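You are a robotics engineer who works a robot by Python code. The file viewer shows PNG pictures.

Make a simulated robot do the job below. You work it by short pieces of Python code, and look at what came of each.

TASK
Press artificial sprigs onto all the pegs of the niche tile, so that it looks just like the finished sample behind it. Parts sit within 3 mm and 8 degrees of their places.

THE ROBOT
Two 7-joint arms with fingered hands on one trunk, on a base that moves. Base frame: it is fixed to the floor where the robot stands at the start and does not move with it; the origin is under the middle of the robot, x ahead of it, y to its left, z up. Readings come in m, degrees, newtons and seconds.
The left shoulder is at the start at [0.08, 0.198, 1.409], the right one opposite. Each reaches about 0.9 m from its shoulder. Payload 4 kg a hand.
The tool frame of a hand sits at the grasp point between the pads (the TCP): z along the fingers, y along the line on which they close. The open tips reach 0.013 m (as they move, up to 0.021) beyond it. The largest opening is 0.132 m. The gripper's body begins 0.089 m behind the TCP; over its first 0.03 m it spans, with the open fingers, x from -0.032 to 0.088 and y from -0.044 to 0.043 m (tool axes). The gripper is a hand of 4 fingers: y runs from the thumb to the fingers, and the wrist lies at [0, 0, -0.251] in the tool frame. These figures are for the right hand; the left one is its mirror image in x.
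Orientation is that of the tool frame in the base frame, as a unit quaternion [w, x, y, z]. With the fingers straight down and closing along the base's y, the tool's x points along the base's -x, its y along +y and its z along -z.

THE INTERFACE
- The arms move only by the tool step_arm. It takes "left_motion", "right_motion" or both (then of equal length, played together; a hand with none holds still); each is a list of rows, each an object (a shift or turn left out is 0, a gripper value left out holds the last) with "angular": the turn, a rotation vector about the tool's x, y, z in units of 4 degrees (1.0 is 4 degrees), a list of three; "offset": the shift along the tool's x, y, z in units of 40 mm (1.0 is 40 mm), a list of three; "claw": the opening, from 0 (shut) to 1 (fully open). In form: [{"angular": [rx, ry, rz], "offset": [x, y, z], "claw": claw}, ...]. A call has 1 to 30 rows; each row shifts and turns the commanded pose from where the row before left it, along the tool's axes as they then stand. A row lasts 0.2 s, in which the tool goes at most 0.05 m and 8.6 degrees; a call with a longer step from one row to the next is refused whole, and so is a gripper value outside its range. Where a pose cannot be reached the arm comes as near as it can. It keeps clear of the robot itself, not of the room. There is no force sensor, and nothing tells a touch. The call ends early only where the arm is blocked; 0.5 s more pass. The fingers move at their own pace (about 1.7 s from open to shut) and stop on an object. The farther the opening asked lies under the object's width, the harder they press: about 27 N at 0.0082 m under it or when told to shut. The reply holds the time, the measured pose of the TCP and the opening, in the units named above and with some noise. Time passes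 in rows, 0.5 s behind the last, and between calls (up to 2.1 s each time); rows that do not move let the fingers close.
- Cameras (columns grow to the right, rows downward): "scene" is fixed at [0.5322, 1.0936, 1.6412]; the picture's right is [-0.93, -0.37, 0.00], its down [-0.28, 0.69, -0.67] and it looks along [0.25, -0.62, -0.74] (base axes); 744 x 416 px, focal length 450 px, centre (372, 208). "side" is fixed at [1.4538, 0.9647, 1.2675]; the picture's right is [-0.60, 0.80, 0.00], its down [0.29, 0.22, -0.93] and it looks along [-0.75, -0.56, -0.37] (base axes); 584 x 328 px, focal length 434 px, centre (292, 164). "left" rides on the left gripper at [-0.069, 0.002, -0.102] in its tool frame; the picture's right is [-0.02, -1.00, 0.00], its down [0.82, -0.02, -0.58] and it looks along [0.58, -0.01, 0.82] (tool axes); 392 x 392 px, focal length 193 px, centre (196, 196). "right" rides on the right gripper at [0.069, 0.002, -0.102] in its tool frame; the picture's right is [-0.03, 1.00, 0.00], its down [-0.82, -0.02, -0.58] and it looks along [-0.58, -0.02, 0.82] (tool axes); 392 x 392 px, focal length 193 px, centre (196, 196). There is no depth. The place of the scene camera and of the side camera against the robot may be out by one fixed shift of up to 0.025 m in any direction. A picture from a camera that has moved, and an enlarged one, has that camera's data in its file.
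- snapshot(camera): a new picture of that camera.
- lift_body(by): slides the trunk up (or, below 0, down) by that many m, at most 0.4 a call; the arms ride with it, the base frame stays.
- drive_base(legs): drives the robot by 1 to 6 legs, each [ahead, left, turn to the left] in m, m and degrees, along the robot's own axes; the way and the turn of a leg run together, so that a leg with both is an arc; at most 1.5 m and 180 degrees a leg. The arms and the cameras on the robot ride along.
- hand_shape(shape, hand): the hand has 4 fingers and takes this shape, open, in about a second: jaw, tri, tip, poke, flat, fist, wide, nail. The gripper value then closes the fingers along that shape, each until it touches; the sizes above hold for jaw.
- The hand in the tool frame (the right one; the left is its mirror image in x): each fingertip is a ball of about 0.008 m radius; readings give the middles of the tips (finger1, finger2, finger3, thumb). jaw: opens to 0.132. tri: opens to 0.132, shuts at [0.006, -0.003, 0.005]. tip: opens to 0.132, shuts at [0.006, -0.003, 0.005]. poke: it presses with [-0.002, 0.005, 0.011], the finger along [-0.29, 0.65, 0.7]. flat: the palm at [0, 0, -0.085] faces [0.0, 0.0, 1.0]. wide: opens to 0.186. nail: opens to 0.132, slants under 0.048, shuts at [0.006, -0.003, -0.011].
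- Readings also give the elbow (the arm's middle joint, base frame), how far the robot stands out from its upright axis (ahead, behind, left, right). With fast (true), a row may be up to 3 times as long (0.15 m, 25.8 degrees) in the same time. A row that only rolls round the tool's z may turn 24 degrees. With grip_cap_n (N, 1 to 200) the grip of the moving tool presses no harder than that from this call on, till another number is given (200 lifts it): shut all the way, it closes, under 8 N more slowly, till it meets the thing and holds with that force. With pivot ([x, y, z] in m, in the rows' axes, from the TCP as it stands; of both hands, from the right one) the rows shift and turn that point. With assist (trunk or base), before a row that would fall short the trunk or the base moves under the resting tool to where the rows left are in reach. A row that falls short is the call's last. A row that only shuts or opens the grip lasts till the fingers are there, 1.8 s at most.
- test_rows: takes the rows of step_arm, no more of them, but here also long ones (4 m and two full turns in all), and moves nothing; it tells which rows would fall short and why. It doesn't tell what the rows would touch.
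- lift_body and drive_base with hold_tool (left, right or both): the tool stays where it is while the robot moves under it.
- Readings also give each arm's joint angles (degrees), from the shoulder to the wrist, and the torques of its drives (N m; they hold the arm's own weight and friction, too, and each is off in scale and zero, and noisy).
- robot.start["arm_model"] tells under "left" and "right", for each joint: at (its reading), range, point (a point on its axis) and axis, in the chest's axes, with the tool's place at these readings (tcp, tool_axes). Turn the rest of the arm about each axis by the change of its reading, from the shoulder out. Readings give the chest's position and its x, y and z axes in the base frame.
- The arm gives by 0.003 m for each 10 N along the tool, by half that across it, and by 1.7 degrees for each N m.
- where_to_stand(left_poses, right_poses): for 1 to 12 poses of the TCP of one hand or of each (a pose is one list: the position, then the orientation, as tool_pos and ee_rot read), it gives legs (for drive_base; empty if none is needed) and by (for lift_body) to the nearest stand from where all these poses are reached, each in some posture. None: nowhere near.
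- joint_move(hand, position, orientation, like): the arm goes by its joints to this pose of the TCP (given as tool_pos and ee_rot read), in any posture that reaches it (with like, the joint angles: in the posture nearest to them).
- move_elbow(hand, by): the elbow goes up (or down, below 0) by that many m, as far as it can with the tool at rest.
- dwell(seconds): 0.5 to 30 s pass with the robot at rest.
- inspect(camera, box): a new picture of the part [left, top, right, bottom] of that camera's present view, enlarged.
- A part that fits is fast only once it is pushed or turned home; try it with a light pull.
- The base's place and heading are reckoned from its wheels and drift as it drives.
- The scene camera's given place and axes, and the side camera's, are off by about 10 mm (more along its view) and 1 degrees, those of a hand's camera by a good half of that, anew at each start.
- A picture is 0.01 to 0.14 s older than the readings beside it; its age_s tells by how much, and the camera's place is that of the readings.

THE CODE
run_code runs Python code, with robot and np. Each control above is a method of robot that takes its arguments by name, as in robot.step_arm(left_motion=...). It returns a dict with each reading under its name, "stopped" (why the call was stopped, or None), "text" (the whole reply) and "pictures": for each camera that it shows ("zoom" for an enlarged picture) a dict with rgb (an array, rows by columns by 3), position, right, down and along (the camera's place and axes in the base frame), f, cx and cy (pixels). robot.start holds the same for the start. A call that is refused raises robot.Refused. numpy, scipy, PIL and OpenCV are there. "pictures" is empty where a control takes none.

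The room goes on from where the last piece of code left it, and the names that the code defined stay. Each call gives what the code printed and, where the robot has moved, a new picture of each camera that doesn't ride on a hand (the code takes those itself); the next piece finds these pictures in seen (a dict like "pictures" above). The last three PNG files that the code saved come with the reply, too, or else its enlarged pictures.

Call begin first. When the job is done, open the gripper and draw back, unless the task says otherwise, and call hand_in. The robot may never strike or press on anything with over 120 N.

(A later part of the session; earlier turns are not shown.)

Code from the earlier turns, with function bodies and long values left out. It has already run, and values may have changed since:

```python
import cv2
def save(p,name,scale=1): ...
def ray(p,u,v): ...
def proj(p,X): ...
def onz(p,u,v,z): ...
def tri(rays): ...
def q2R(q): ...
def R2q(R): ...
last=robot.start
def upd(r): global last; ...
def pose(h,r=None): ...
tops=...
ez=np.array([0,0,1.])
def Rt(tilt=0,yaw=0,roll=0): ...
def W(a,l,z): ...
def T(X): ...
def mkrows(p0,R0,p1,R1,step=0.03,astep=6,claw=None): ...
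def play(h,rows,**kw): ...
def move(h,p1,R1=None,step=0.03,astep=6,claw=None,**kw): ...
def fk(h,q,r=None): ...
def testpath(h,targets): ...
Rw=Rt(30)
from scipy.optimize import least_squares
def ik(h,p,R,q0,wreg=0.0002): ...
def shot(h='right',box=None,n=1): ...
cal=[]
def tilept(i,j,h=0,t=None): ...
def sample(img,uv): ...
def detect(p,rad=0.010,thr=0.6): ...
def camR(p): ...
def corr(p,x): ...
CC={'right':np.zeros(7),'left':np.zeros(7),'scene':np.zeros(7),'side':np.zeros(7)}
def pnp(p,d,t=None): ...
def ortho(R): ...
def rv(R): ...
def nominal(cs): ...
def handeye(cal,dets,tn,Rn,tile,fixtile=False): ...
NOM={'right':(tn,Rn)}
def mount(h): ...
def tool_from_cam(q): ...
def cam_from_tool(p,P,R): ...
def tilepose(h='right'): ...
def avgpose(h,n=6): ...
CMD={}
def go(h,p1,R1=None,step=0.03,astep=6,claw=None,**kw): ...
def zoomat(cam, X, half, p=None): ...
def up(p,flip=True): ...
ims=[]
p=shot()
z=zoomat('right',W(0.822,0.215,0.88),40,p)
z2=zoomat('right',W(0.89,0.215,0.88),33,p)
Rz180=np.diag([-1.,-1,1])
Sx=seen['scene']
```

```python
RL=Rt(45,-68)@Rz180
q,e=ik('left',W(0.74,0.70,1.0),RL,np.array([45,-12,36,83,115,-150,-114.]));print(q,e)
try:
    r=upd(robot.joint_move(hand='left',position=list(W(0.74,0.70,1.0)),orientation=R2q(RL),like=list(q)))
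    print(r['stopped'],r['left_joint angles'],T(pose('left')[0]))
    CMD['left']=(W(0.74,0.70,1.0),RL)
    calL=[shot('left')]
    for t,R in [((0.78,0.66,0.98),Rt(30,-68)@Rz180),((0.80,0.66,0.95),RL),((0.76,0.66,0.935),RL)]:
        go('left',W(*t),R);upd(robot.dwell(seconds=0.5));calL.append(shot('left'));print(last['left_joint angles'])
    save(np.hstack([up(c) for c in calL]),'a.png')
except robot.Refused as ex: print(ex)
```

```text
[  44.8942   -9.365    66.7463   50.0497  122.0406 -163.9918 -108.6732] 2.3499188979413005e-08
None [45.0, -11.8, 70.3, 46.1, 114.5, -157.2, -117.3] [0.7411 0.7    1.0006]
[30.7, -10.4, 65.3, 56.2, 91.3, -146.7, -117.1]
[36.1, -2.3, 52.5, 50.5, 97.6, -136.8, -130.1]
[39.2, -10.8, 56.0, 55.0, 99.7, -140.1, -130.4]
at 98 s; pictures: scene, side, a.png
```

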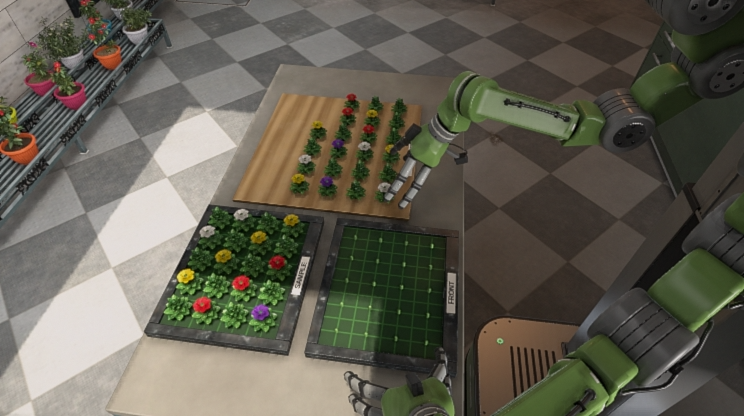

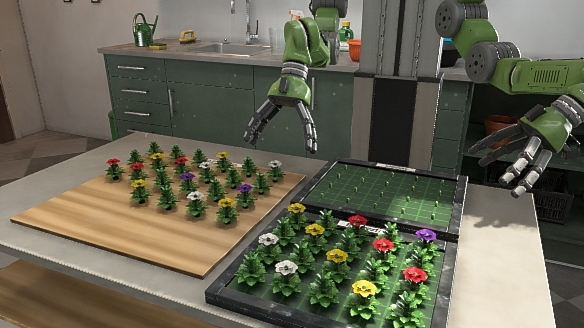

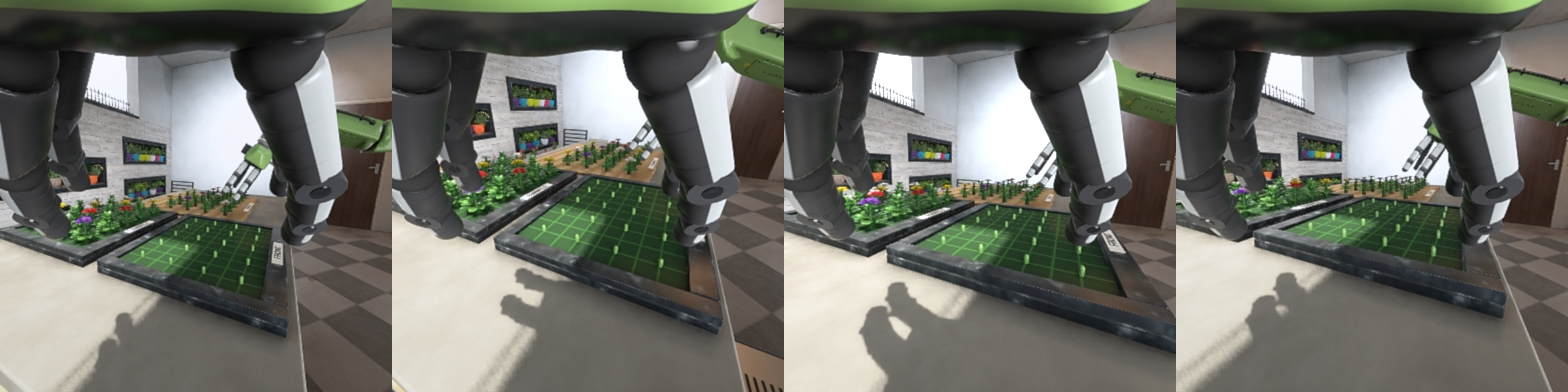

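```python
def overlay(p,Xs,scale=2,col=(255,0,255),flip=None,img=None):
    im=cv2.resize(p['rgb'],None,fx=scale,fy=scale,interpolation=cv2.INTER_CUBIC) if img is None else img
    for u in proj(p,np.array(Xs).reshape(-1,3)):
        if np.all(np.abs(u)<1e4): cv2.drawMarker(im,(int(round(u[0]*scale-.5)),int(round(u[1]*scale-.5))),col,cv2.MARKER_CROSS,7,1)
    return im
II,JJ=np.meshgrid(np.arange(4.),np.arange(5.),indexing='ij')
PEG=tilept(II,JJ)
zl=shot('left',[96,100,296,300])
zs=shot('scene',[255,205,555,373]);zd=shot('side',[290,145,470,246])
save(overlay(zl,PEG)[::-1,::-1].copy(),'a.png');save(overlay(zs,PEG,1.5),'b.png');save(overlay(zd,PEG,2),'c.png')
```

```text
at 98 s; pictures: a.png, b.png, c.png
```

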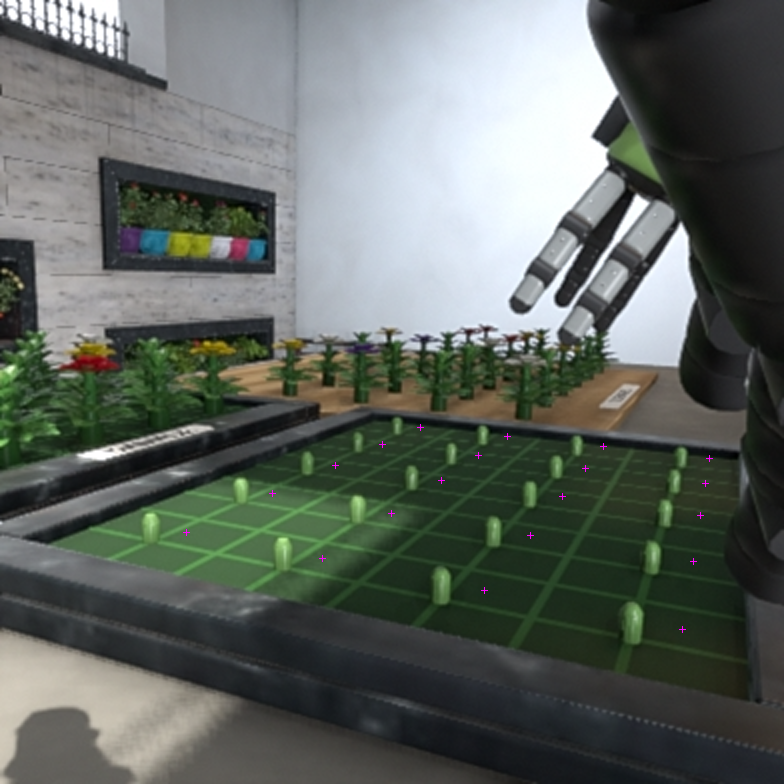

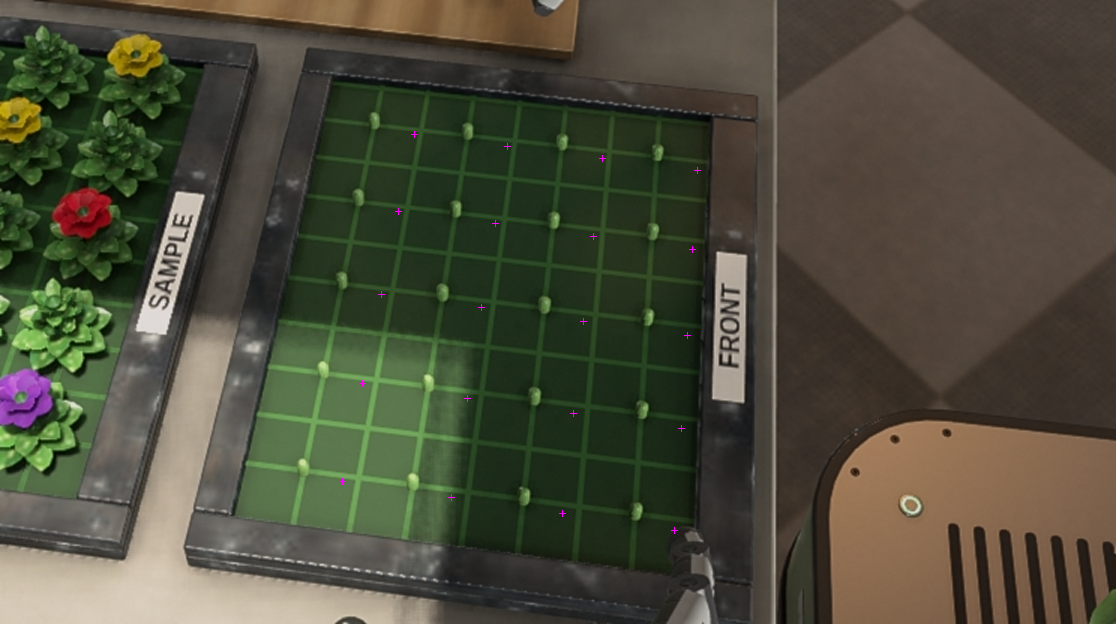

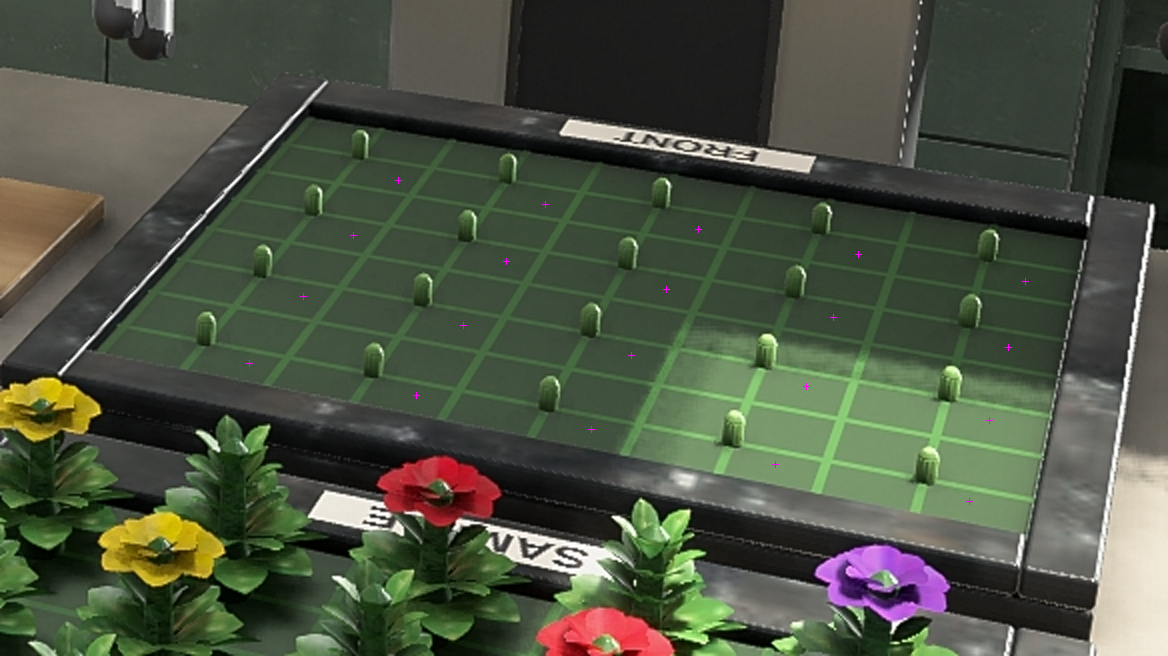

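```python
def fitcam(p,d,x0=None,prior=(0.02,0.02)):
    w=np.array([0.3/prior[0]]*3+[0.3/prior[1]]*3)
    s=least_squares(lambda x:np.r_[(proj(corr(p,x),tilept(d[:,0],d[:,1]))-d[:,2:4]).ravel(),x*w],np.zeros(6) if x0 is None else x0[:6],loss='soft_l1',f_scale=.5,x_scale=.001)
    return np.r_[s.x,0],s.fun[:-6].std()
man={'left':(zl,[(0,0,682,465),(0,4,631,641),(3,4,151,540),(3,0,397,433),(1,4,441,602),(1,2,530,505),(2,3,358,520)],2,True),
'scene':(zs,[(0,0,657,157),(0,4,636,516),(3,0,375,126),(3,4,304,471),(1,2,544,309)],1.5,False),
'side':(zd,[(0,0,361,156),(0,4,987,259),(3,0,207,342),(3,4,926,480),(1,2,628,265)],2,False)}
for k,(p,d,sc,fl) in man.items():
    d=np.array(d,float);d[:,2:]/=sc
    if fl:d[:,2:]=392-d[:,2:]
    x,sd=fitcam(p,d)
    for it in range(2):
        d=detect(corr(p,x),rad=0.004,thr=0.5);x,sd=fitcam(p,d,x)
    CC[k]=x;print(k,len(d),sd,x*1000,T(corr(p,x)['position']))
NOM['left']=nominal(calL)
for c in calL:
    d=detect(corr(c,CC['left']),rad=0.005,thr=0.5);x,sd=fitcam(c,d,CC['left']);print(len(d),sd,x*1000)
zl2=zoomat('left',PEG[1,3],33);zd2=zoomat('side',PEG[1,3],28)
save(overlay(corr(zl,CC['left']),PEG)[::-1,::-1].copy(),'a.png')
save(overlay(zd2,[PEG,PEG+0.01*ez],2),'b.png')
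```

```text
left 34 0.2542647796007378 [-10.8227   3.4691  -4.2088  -0.9381  -7.6084  -1.9372   0.    ] [0.7014 0.769  0.9632]
scene 43 0.15240584814255984 [ 7.8672  1.8648 -2.4452 -4.0685 16.5508 11.4913  0.    ] [0.7727 0.9342 1.6418]
side 37 0.25846447681598883 [ 10.1457  -2.6336   5.0039 -11.1712   4.545    1.2449   0.    ] [1.6349 0.5915 1.2681]
29 0.11461085242451235 [-11.3257   4.053   -4.5032  -1.6003  -7.0404  -2.1532   0.    ]
33 0.11181917907055149 [-12.6515   3.7245  -4.6796  -0.2111  -6.9949  -3.0711   0.    ]
30 0.18967190527504543 [-10.6649   2.8727  -4.2719  -0.3328  -7.8433  -3.4159   0.    ]
29 0.15787368550806055 [-10.7617   3.4793  -4.261   -0.895   -7.7902  -1.7318   0.    ]
at 98 s; pictures: a.png, b.png
```

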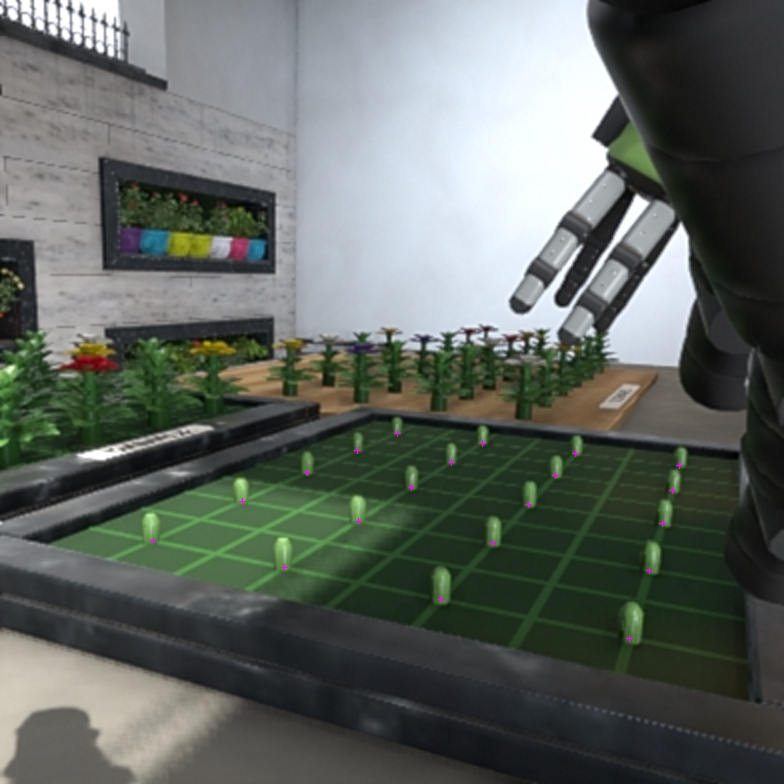

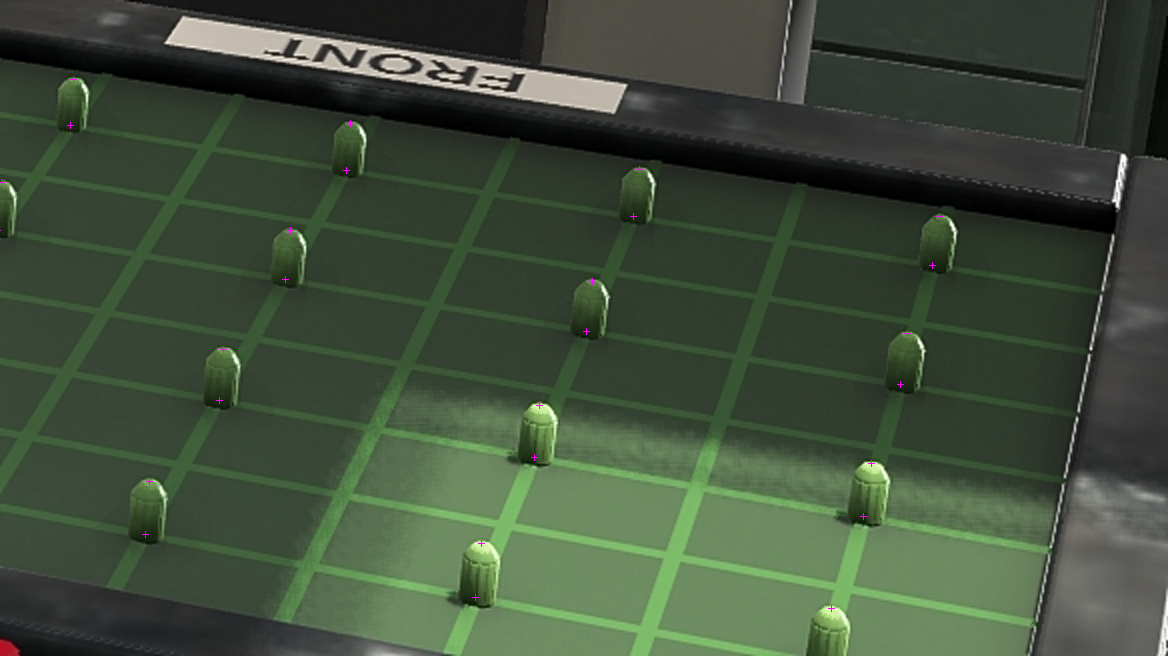

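```python
X0=W(0.825,0.215,0.885)
zz={k:zoomat(k,X0,h) for k,h in [('right',40),('left',33),('side',28),('scene',35)]}
def crop(p,X,half,out=480):
    # square crop around X, resized, upright; returns a camera dict for it
    u=proj(p,X);d=(X-p['position'])@p['along'];hp=half*p['f']/d;s=out/(2*hp)
    sg=-1 if p['down'][2]>0 else 1
    g=(np.arange(out)+0.5-out/2)/s*sg
    U,V=np.meshgrid(u[0]+g,u[1]+g)
    q=dict(p);q['rgb']=cv2.remap(p['rgb'],(U-.5).astype(np.float32),(V-.5).astype(np.float32),cv2.INTER_CUBIC)
    q['f']=p['f']*s;q['right']=p['right']*sg;q['down']=p['down']*sg
    q['cx']=out/2+(p['cx']-u[0])*s*sg;q['cy']=out/2+(p['cy']-u[1])*s*sg
    return q
cs={k:crop(p,X0,0.032,500) for k,p in zz.items()}
save(np.vstack([np.hstack([cs['right']['rgb'],cs['left']['rgb']]),np.hstack([cs['side']['rgb'],cs['scene']['rgb']])]),'a.png')
```

```text
at 98 s; pictures: a.png
```

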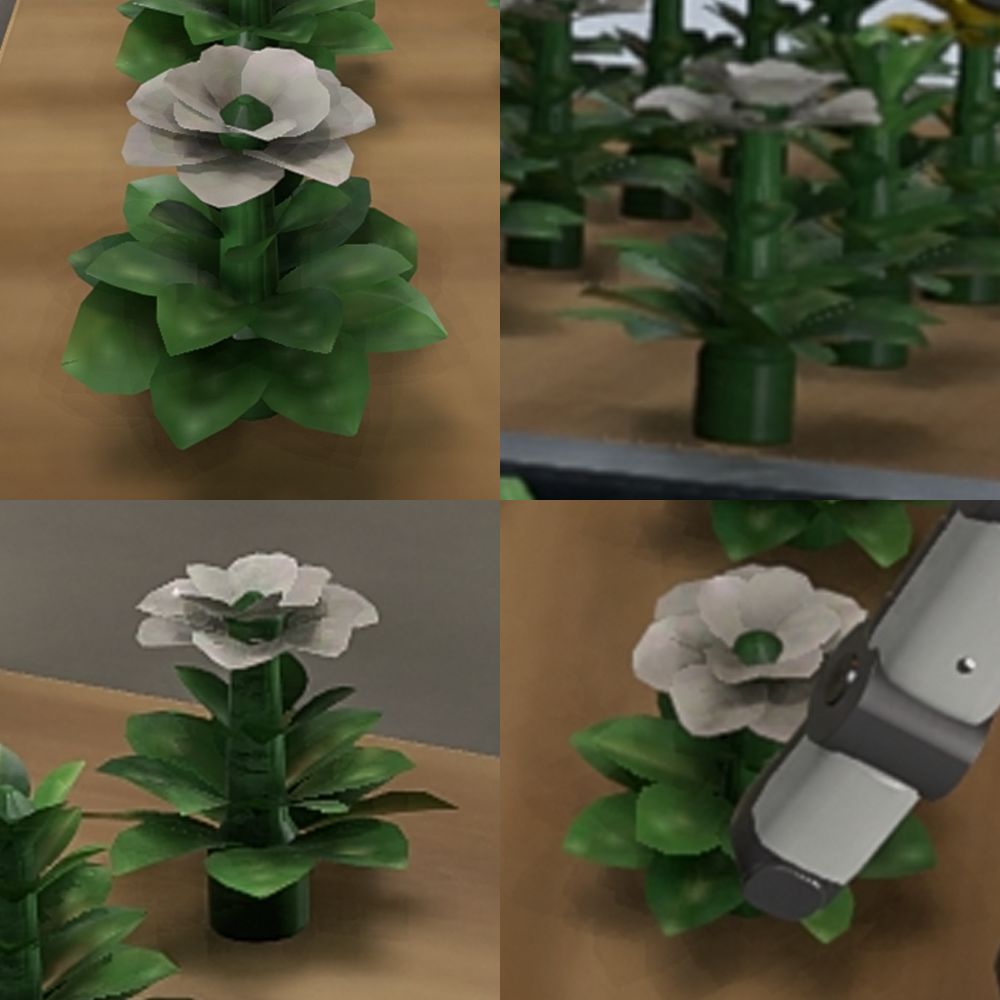

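```python
X,e=tri([ray(cs['right'],245,98),ray(cs['side'],254,93),ray(cs['scene'],260,140)]);print('apex',T(X),np.array(e)*1000)
print(proj(cs['left'],X))
Xb,e=tri([ray(cs['left'],243,436),ray(cs['side'],258,423)]);print('foot',T(Xb),np.array(e)*1000)
print(proj(cs['right'],Xb))
def hat(p,u,v,Xa):
    o,d=ray(p,u,v);t=((Xa-o)[:2]@d[:2])/(d[:2]@d[:2]);return (o+t*d)[2]
for nm,uv in [('socket top',(247,345)),('flower base',(262,128)),('petal top',(265,62))]:print(nm,hat(cs['left'],*uv,Xb)-Xb[2])
print('socket d',98*0.064/500,'stem',54*0.064/500,48*0.064/500,'flower',245*.064/500)
```

```text
apex [0.8248 0.2158 0.9071] [1.1146 0.3038 0.9591]
[259.8401  78.9952]
foot [0.8245 0.2155 0.8607] [0.1688 0.1688]
[249.1206 395.2994]
socket top 0.012034517963443792
flower base 0.04005287886533182
petal top 0.048471759084907085
socket d 0.012544000000000001 stem 0.006912 0.006144 flower 0.03136
at 98 s; pictures: none, as the robot has not moved
```

```python
ZB=0.861;HAP=0.046
go('right',W(0.72,0.10,1.02),Rw)
Zc=corr(shot('scene',[270,80,430,225]),CC['scene'])
cols='R G G R Y G Y G R G G P W Y W G G G Y P G W'.split()
B=np.array([onz(Zc,u,v,ZB+0.044) for u,v in tops])
ims=[]
sc_crops=[];sd_crops=[]
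for k,X in enumerate(B):
    a=crop(zoomat('scene',X,35),X,0.016,170);b=crop(zoomat('side',X-0.02*ez,28),X-0.02*ez,0.032,170)
    sc_crops.append(a);sd_crops.append(b)
    im=overlay(a,[X],1);cv2.putText(im,str(k)+cols[k],(2,14),0,0.5,(255,255,255),1)
    ims.append(np.vstack([im,overlay(b,[X,X-0.044*ez],1)]))
ims+=[ims[0]*0]*2
save(np.vstack([np.hstack(ims[i:i+8]) for i in (0,8,16)]),'a.png')
print(T(B))
```

```text
STOPPED stopped in row 5 (right hand): the arm was blocked (arm near the robot's body); the commanded pose is now the measured one
go err [ 29.7308  46.1654 -32.7   ] 0.6558803545312248
[[ 0.9526 -0.127   0.905 ]
 [ 0.883  -0.1306  0.905 ]
 [ 0.8154 -0.1307  0.905 ]
 [ 0.9539 -0.0582  0.905 ]
 [ 0.8862 -0.0572  0.905 ]
 [ 0.8178 -0.0626  0.905 ]
 [ 1.0231  0.0084  0.905 ]
 [ 0.955   0.0059  0.905 ]
 [ 0.8873  0.0106  0.905 ]
 [ 0.8186  0.0064  0.905 ]
 [ 1.0245  0.0727  0.905 ]
 [ 0.9575  0.0781  0.905 ]
 [ 0.8896  0.0778  0.905 ]
 [ 0.8212  0.08    0.905 ]
 [ 1.0268  0.1441  0.905 ]
 [ 0.9577  0.1419  0.905 ]
 [ 0.8907  0.1411  0.905 ]
 [ 0.8231  0.1427  0.905 ]
 [ 1.0286  0.211   0.905 ]
 [ 0.9607  0.2131  0.905 ]
 [ 0.8925  0.2116  0.905 ]
 [ 0.8251  0.2157  0.905 ]]
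at 100 s; pictures: scene, side, a.png
```

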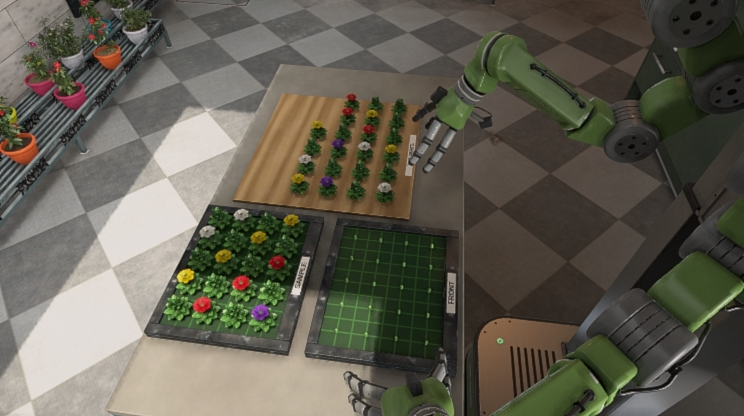

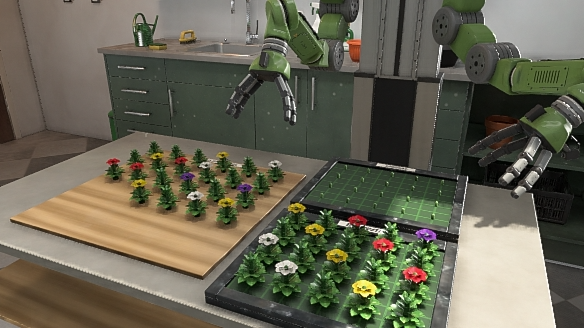

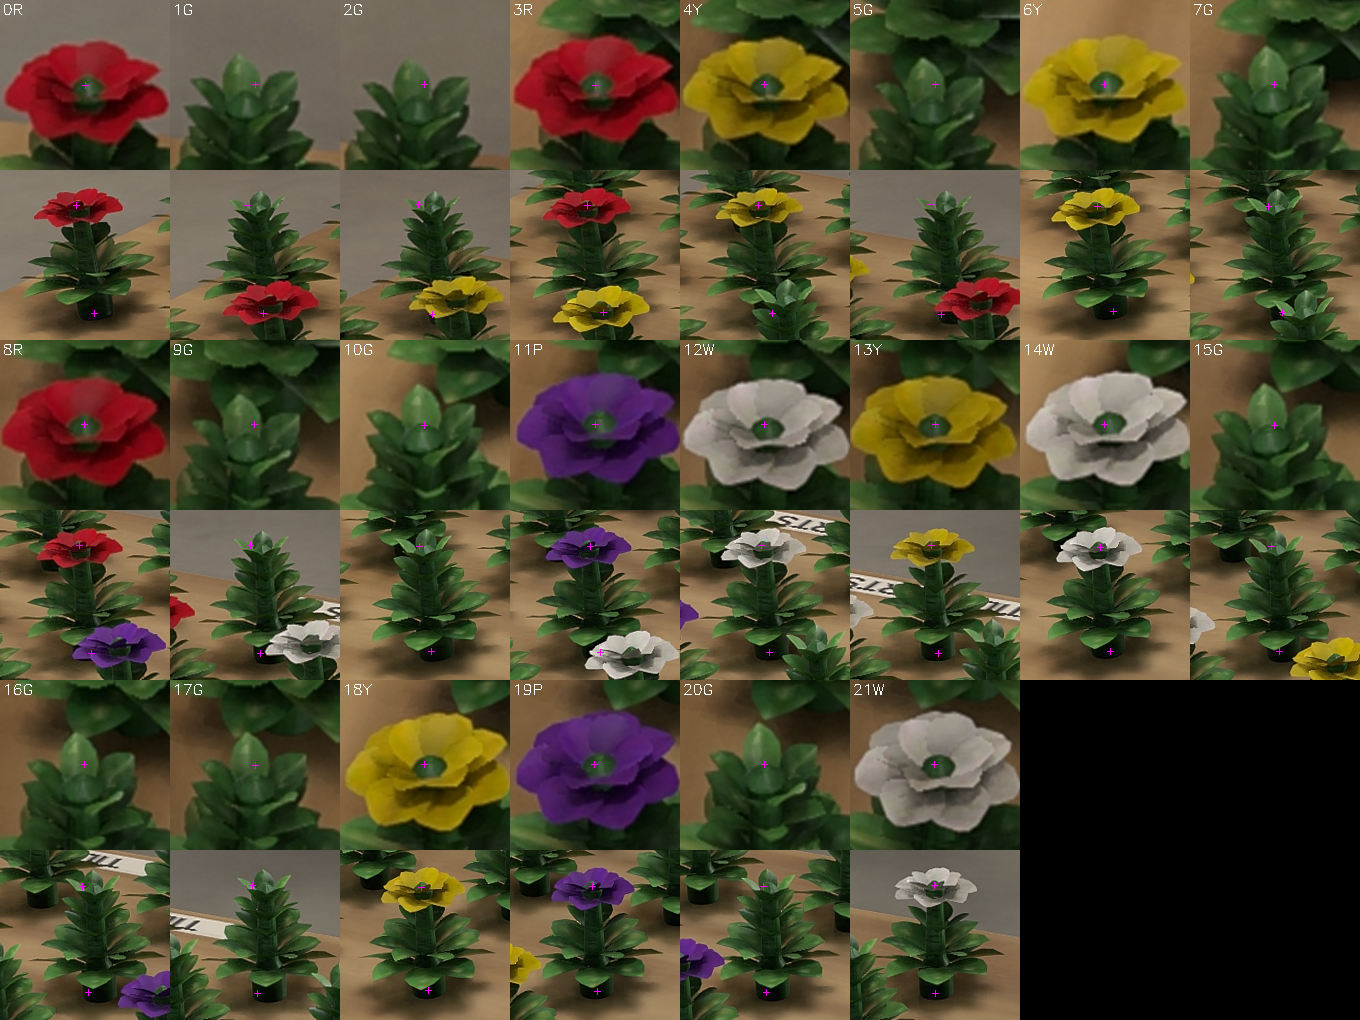

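```python
print(last['right_joint angles'],T(last['right_elbow']),T(last['chest position']))
def go(h,p1,R1=None,step=0.03,astep=6,claw=None,quiet=False,**kw):
    p0,R0=CMD[h];p1=np.asarray(p1,float)
    if R1 is None:R1=R0
    r=play(h,mkrows(p0,R0,p1,R1,step,astep,claw),**kw);CMD[h]=(p1,R1)
    p,R=pose(h);e=(p-p1)*1000;ae=np.degrees(np.linalg.norm(rv(R1.T@R)))
    if r['stopped']:
        CMD[h]=(p,R);raise RuntimeError('stopped: '+r['stopped'])
    if (np.linalg.norm(e)>3.5 or ae>1.5) and not quiet: print('go err',T(e),ae)
    return r
def anchor(h,n=4): CMD[h]=avgpose(h,n)
anchor('right')
def match(img,tm):
    c=cv2.matchTemplate(img,tm,cv2.TM_CCOEFF_NORMED);y,x=np.unravel_index(c.argmax(),c.shape)
    return x+tm.shape[1]/2,y+tm.shape[0]/2,c[y,x]
tmG=sc_crops[16]['rgb'][97-40:97+40,78-40:78+40]
SP=[]
for k,a in enumerate(sc_crops):
    if cols[k]=='G': u,v,c=match(a['rgb'],tmG)
    else:
        I=a['rgb'].astype(float);m=(I[...,1]>I[...,0]*1.12)&(I[...,1]>I[...,2]*1.12);m[:60]=0;m[110:]=0;m[:,:60]=0;m[:,112:]=0
        yy,xx=np.nonzero(m);u,v,c=xx.mean()+.5,yy.mean()+.5-5,m.sum()
    X=onz(a,u,v,ZB+HAP);X[2]=ZB;SP.append(X);print(k,cols[k],round(u),round(v),round(c,2),T(X))
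SP=np.array(SP)
GP=np.array([0.0182,0,0.004])
def tcp_for(G,R=None):
    R=Rw if R is None else R
    return G-R@GP
def grip_pt():
    p,R=CMD['right'];return p+R@GP
k=13
go('right',tcp_for(SP[k]+0.11*ez),Rw,claw=0.34)
go('right',tcp_for(SP[k]+0.065*ez),Rw)
P_,R_=avgpose('right',4);print('err',T(P_-CMD['right'][0])*1000,last['right_fingertips'],last['right_gripper_width'])
p=cam_from_tool(shot('right',[116,30,276,190]),P_,R_)
tips=[P_+R_@np.array(t) for t in last['right_fingertips']]
save(overlay(p,[SP[k],SP[k]+HAP*ez]+tips,2.5)[::-1,::-1].copy(),'a.png')
```

```text
[4.3, -44.5, 67.8, 98.8, 39.1, -111.9, -57.7] [0.3427 0.1679 1.0738] [0.2853 0.3656 1.3345]
0 R 89 89 467 [ 0.9513 -0.123   0.861 ]
1 G 72 93 0.48 [ 0.8849 -0.1249  0.861 ]
2 G 87 67 0.44 [ 0.8154 -0.1336  0.861 ]
3 R 87 84 417 [ 0.9529 -0.0557  0.861 ]
4 Y 87 87 601 [ 0.8854 -0.054   0.861 ]
5 G 76 101 0.74 [ 0.819  -0.0548  0.861 ]
6 Y 86 84 608 [1.0222 0.0105 0.861 ]
7 G 78 88 0.8 [0.9556 0.0094 0.861 ]
8 R 84 84 376 [0.8872 0.0127 0.861 ]
9 G 73 97 0.72 [0.8204 0.0128 0.861 ]
10 G 79 86 0.8 [1.0249 0.0755 0.861 ]
11 P 90 82 575 [0.9562 0.0795 0.861 ]
12 W 88 86 564 [0.8887 0.0804 0.861 ]
13 Y 85 85 530 [0.8211 0.0822 0.861 ]
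14 W 89 81 584 [1.0255 0.1452 0.861 ]
15 G 76 88 0.94 [0.9588 0.1451 0.861 ]
16 G 78 97 1.0 [0.8912 0.1467 0.861 ]
17 G 80 97 0.95 [0.8236 0.1483 0.861 ]
18 Y 90 82 500 [1.0272 0.2121 0.861 ]
19 P 89 81 523 [0.9596 0.214  0.861 ]
20 G 81 88 0.92 [0.8928 0.2144 0.861 ]
21 W 88 83 550 [0.8244 0.217  0.861 ]
err [ 0.2394 -0.7245  0.8628] [[0.0183, 0.0298, 0.0048], [-0.0177, 0.03, 0.0054], [-0.0175, -0.0297, 0.0049], [0.017, -0.0302, 0.0059]] 0.0433
at 107 s; pictures: scene, side, a.png
```

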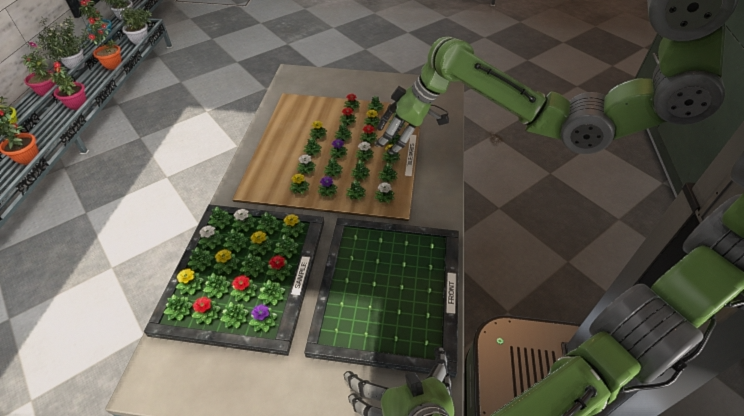

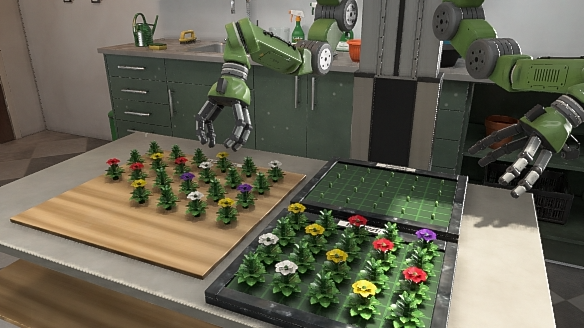

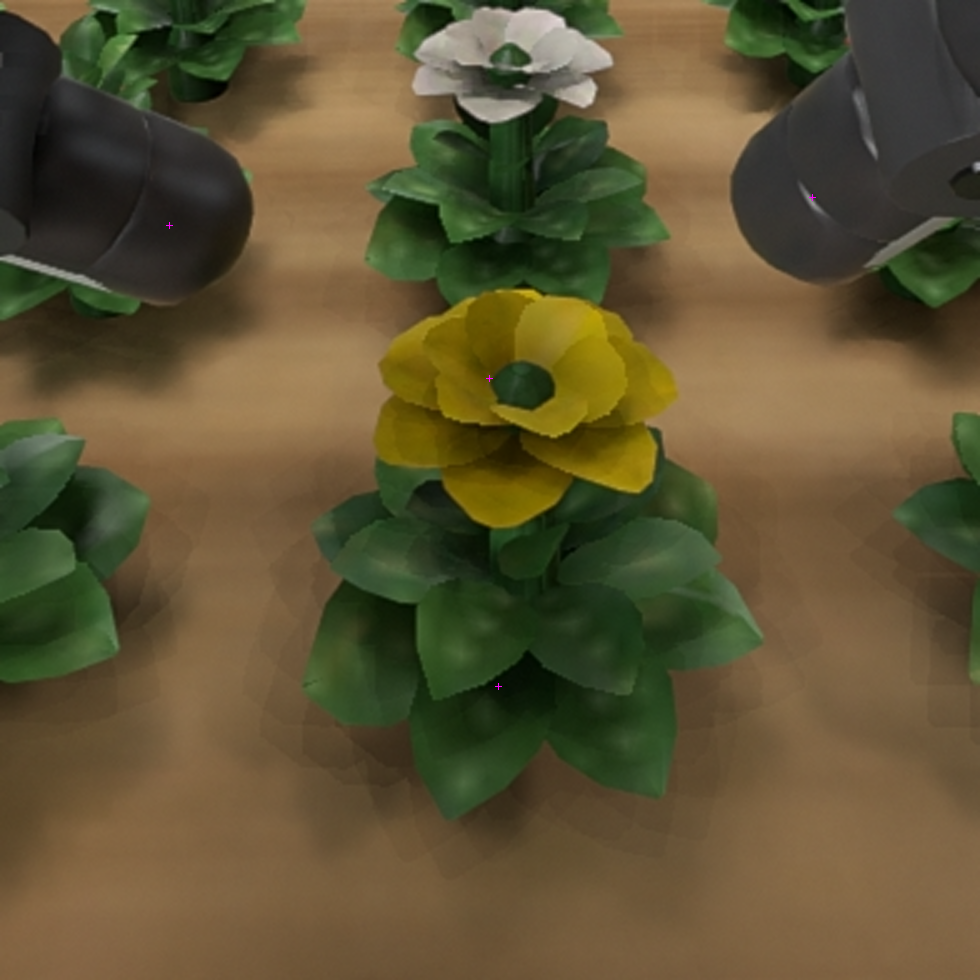

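```python
X=onz(p,392-521/2.5,392-372/2.5,ZB+HAP);print(T(X),T(X-SP[k])*1000)
SP[k]=X-HAP*ez
CMD['right']=(P_,R_)
def views(X,half=0.035,out=440,cams=('right','side','left'),marks=None,poseR=None):
    out_=[]
    for c in cams:
        p=shot(c);d=(X-p['position'])@p['along']
        hp=max(half*p['f']/d*1.15,{'right':33,'left':33,'side':28,'scene':35}[c])
        z=zoomat(c,X,hp,p)
        if c=='right' and poseR is not None:
            z['f']/=(1+CC['right'][6]);z=cam_from_tool(z,*poseR)
        out_.append(crop(z,X,half,out))
    return out_
def show(vs,name,marks=None):
    save(np.hstack([overlay(v,marks,1) if marks is not None else v['rgb'] for v in vs]),name)
go('right',tcp_for(SP[k]+0.065*ez),Rw)
go('right',tcp_for(SP[k]+0.045*ez),Rw,step=0.005)
vs=views(SP[k]+0.025*ez,0.045);show(vs,'a.png',[SP[k],SP[k]+HAP*ez])
go('right',tcp_for(SP[k]+0.028*ez),Rw,step=0.004)
P_,R_=avgpose('right',3);print('err',T(P_-CMD['right'][0])*1000,last['right_fingertips'],last['right_gripper_width'])
vs=views(SP[k]+0.025*ez,0.045,poseR=(P_,R_));show(vs,'b.png',[SP[k],SP[k]+HAP*ez])
```

```text
[0.8218 0.0791 0.907 ] [ 0.7412 -3.1102 46.    ]
err [-2.1234  2.031  -1.5918] [[0.0183, 0.0298, 0.0048], [-0.0177, 0.03, 0.0054], [-0.0175, -0.0297, 0.0049], [0.017, -0.0302, 0.0059]] 0.0433
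at 111 s; pictures: scene, side, a.png, b.png
```

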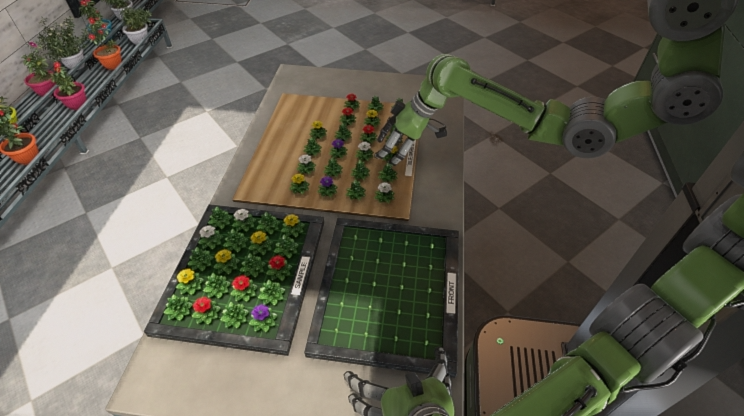

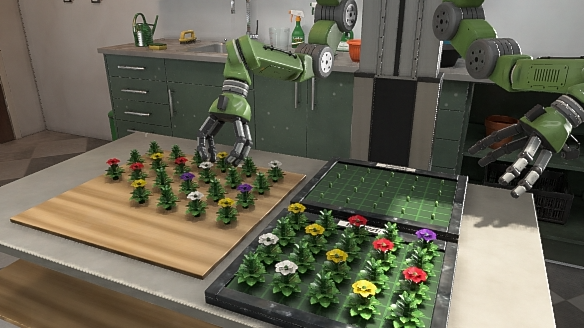

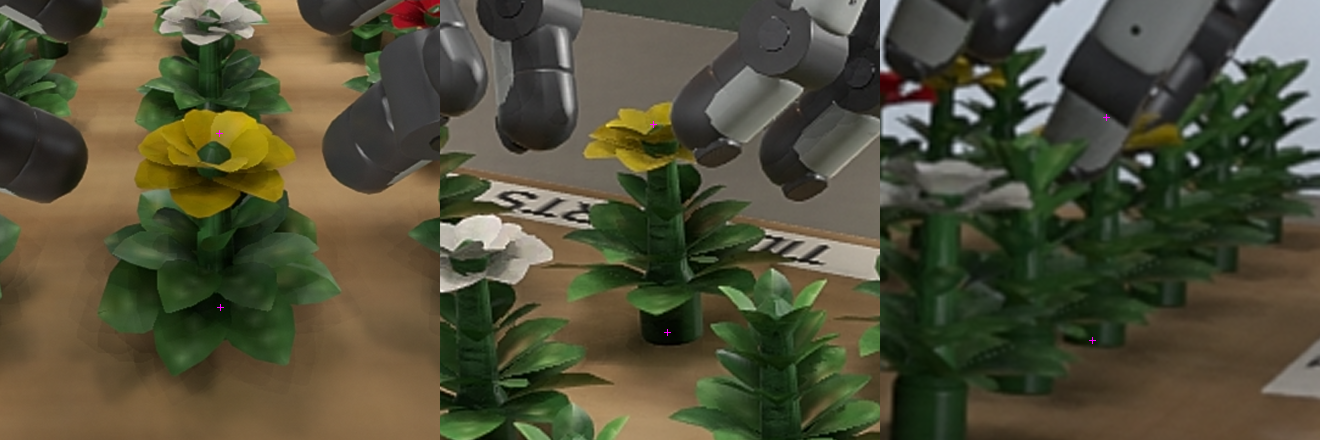

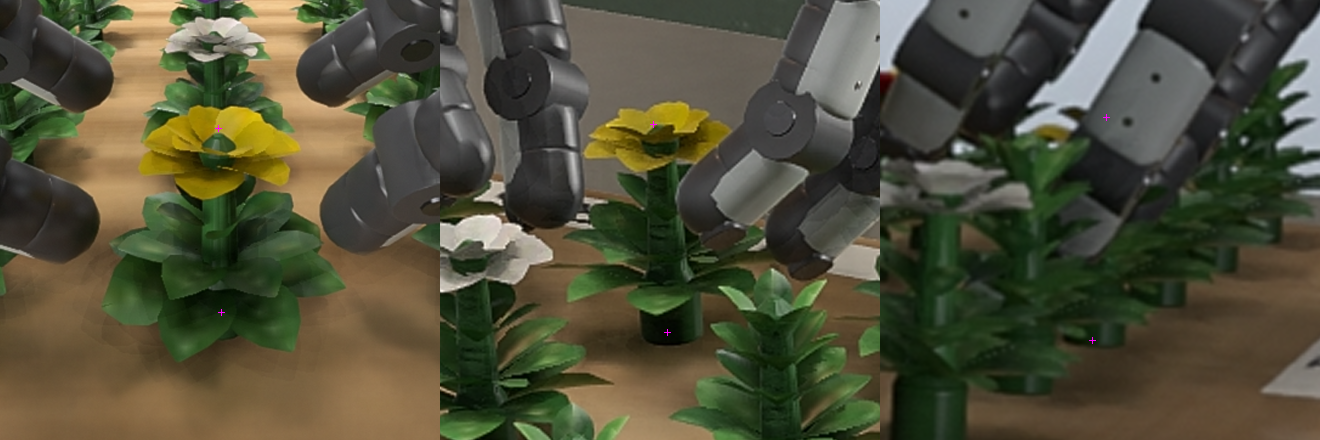

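```python
X,e=tri([ray(p,392-521/2.5,392-372/2.5),ray(vs[0],217,137)]);print(T(X),e)
def servo(h,P,R,tol=0.0007,n=3,maxit=3,step=0.004):
    for it in range(maxit):
        P_,R_=avgpose(h,n);e=P-P_
        if np.linalg.norm(e)<tol: break
        CMD[h]=(P_,R_);go(h,P,R,step=step,quiet=True)
    else: P_,R_=avgpose(h,n)
    return P_,R_
P_,R_=servo('right',tcp_for(SP[k]+0.028*ez),Rw);print(T(P_+R_@GP-SP[k])*1000)
vs=views(SP[k]+0.025*ez,0.035,poseR=(P_,R_));show(vs,'a.png',[SP[k],SP[k]+HAP*ez])
r=upd(robot.step_arm(right_motion=[{'claw':0.2}],grip_cap_n=4));print(r['right_gripper_width'],r['right_fingertips'])
vs=views(SP[k]+0.025*ez,0.035,poseR=(P_,R_));show(vs,'b.png',[SP[k],SP[k]+HAP*ez])
```

```text
[0.8263 0.0791 0.9028] [np.float64(0.00017579432094532406), np.float64(0.00017579432094521353)]
[ 0.3932 -0.1163 28.2053]
0.0273 [[0.0178, 0.0211, 0.0051], [-0.0178, 0.0201, 0.0043], [-0.0182, -0.0194, 0.0036], [0.0181, -0.0194, 0.0052]]
at 118 s; pictures: scene, side, a.png, b.png
```

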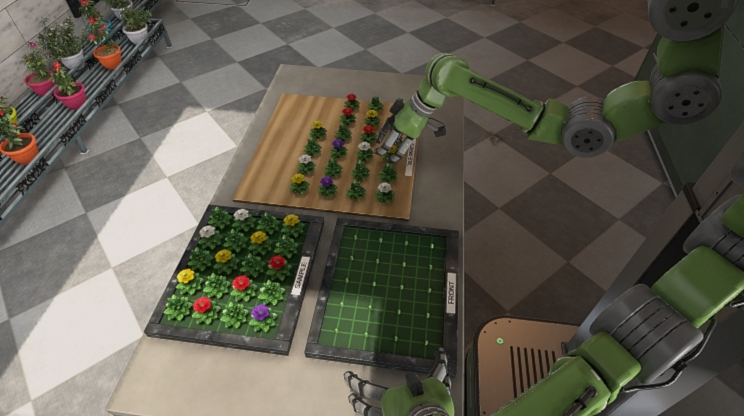

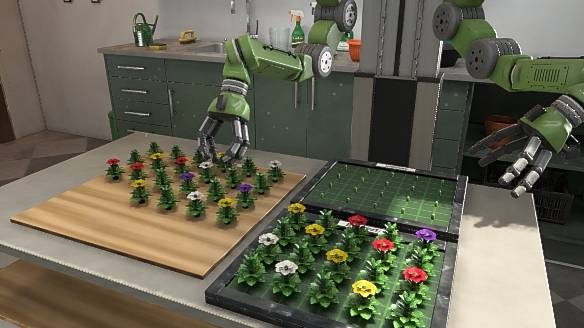

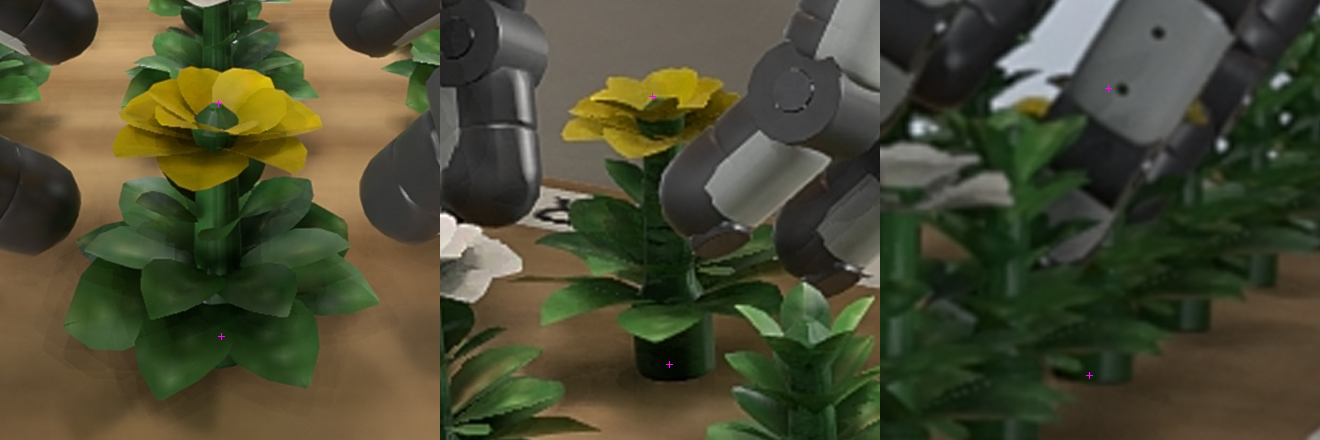

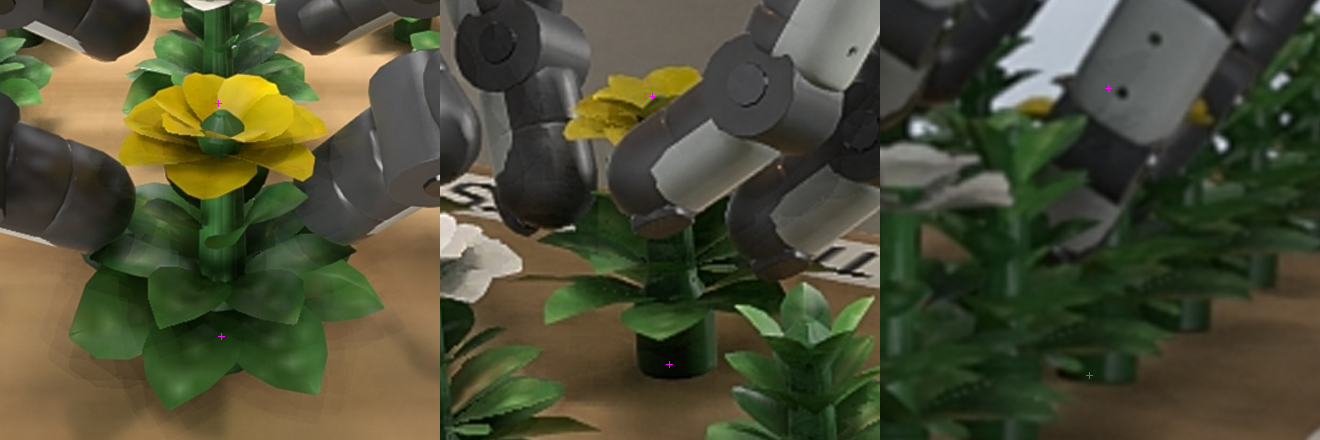

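```python
vs=views(SP[k]+0.028*ez,0.026,out=640,cams=('right','side'));show(vs,'a.png')
vs=views(SP[k]+0.028*ez,0.045,out=640,cams=('scene','left'));show(vs,'b.png')
print(last['text'])
```

```text
time: 117.9
left_tool_pos: [0.5778, 0.8239, 0.9355]
left_ee_rot: [0.174, 0.824, -0.418, 0.339]
left_gripper_width: 0.1318
left_shape: jaw
left_fingertips: [[-0.018, 0.0743, 0.005], [0.0181, 0.0746, 0.0044], [0.0178, -0.0735, 0.0057], [-0.0183, -0.074, 0.0049]]
left_joint angles: [39.2, -14.3, 65.8, 47.0, 97.7, -137.9, -133.3]
left_joint torques: [-0.6, 10.81, 11.97, 6.12, 0.71, 0.44, -0.01]
left_elbow: [0.2877, 0.7224, 1.1062]
right_tool_pos: [0.7919, 0.2787, 0.9013]
right_ee_rot: [0.258, -0.119, 0.958, 0.029]
right_gripper_width: 0.0273
right_shape: tip
right_fingertips: [[0.0178, 0.0211, 0.0051], [-0.0178, 0.0201, 0.0043], [-0.0182, -0.0194, 0.0036], [0.0181, -0.0194, 0.0052]]
right_joint angles: [13.5, -22.7, 54.7, 74.8, 34.3, -92.3, -76.2]
right_joint torques: [0.27, 7.33, 11.17, 5.54, -0.11, 0.25, 0.0]
right_elbow: [0.3648, 0.2493, 1.0679]
right joints allow a turn about the tool's z of: [250.0, -100.0]
trunk travel left (down, up): [-0.757, 0.083]
robot x, y, heading: [0.1875, 0.4221, 13.4]
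stands out: [0.586, 0.275, 0.518, 0.343]
chest position: [0.1884, 0.4225, 1.345]
chest axes: [[0.9719, 0.2354, -0.0015], [-0.2354, 0.9719, -0.0006], [0.0014, 0.0009, 1.0]]
at 118 s; pictures: a.png, b.png
```

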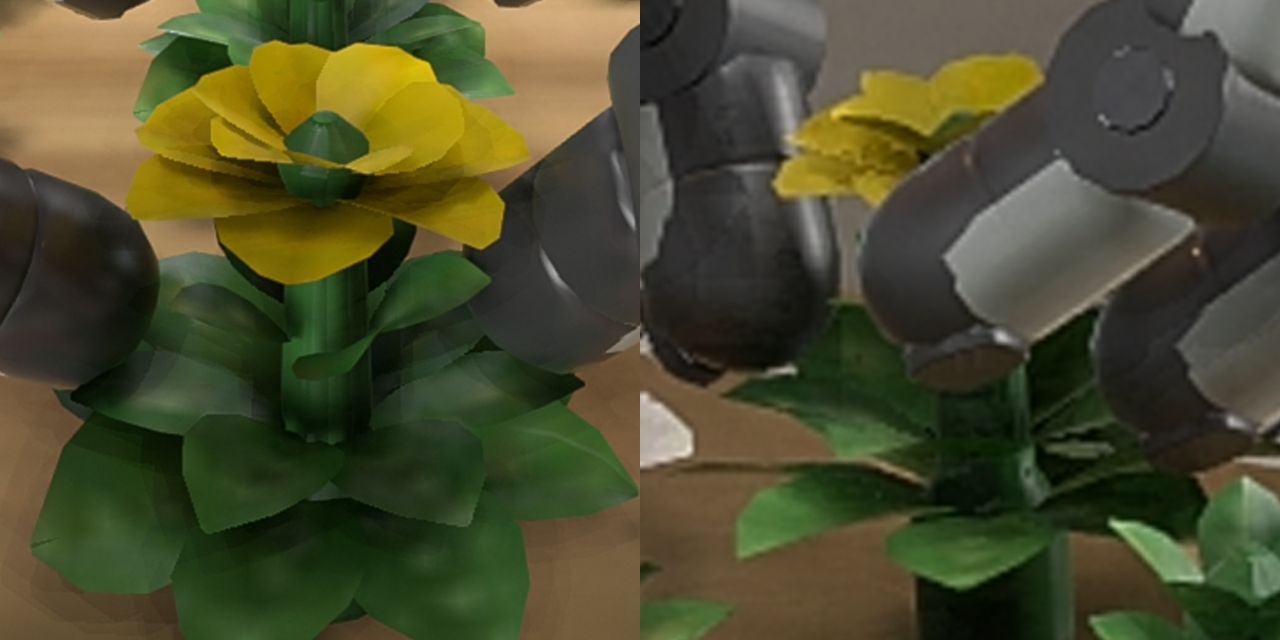

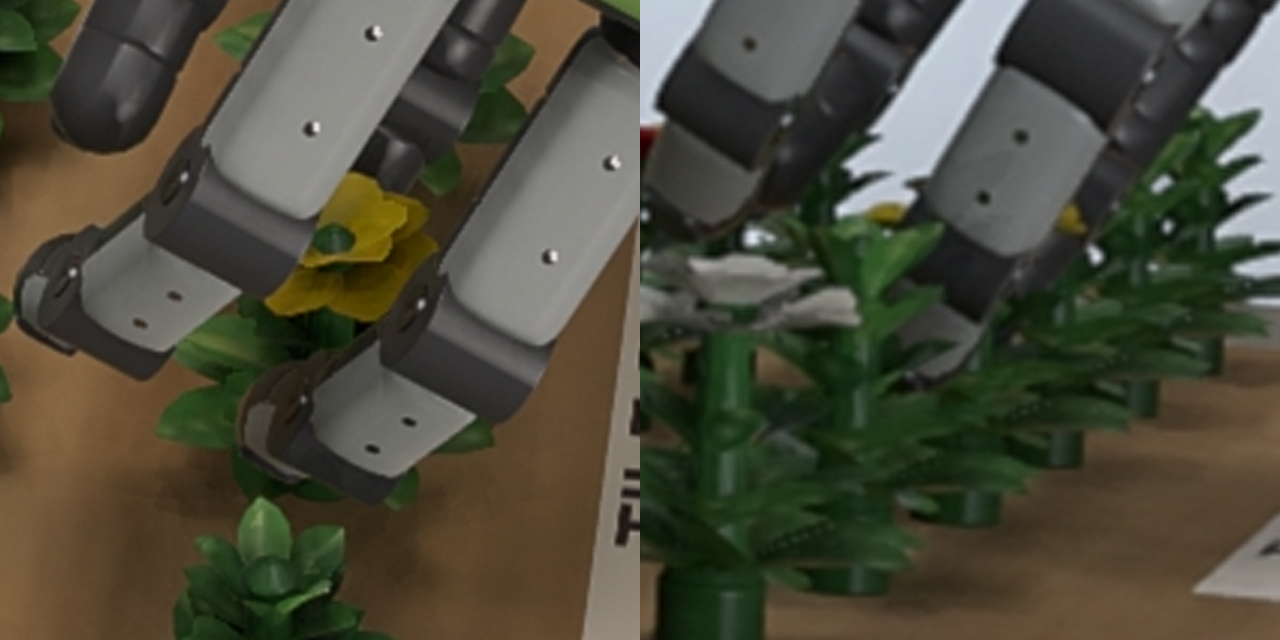

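```python
rowsA=[];rowsB=[]
ref=views(SP[k]+0.024*ez,0.032,out=380,cams=('right','side'),poseR=(P_,R_));rowsA.append(ref[0]['rgb']);rowsB.append(ref[1]['rgb'])
for c in [0.17,0.14]:
    r=upd(robot.step_arm(right_motion=[{'claw':c}],grip_cap_n=4));print(c*0.132,r['right_gripper_width'],r['right_fingertips'])
    vs=views(SP[k]+0.024*ez,0.032,out=380,cams=('right','side'),poseR=(P_,R_));rowsA.append(vs[0]['rgb']);rowsB.append(vs[1]['rgb'])
save(np.vstack([np.hstack(rowsA),np.hstack(rowsB)]),'a.png',1.2)
```

```text
0.02244 0.0265 [[0.0178, 0.0211, 0.0051], [-0.0175, 0.0186, 0.0037], [-0.0174, -0.0163, 0.0039], [0.0177, -0.0192, 0.0045]]
0.018480000000000003 0.0248 [[0.0178, 0.0211, 0.0051], [-0.0186, 0.0168, 0.0043], [-0.0179, -0.0162, 0.0032], [0.0176, -0.0181, 0.0047]]
at 119 s; pictures: scene, side, a.png
```

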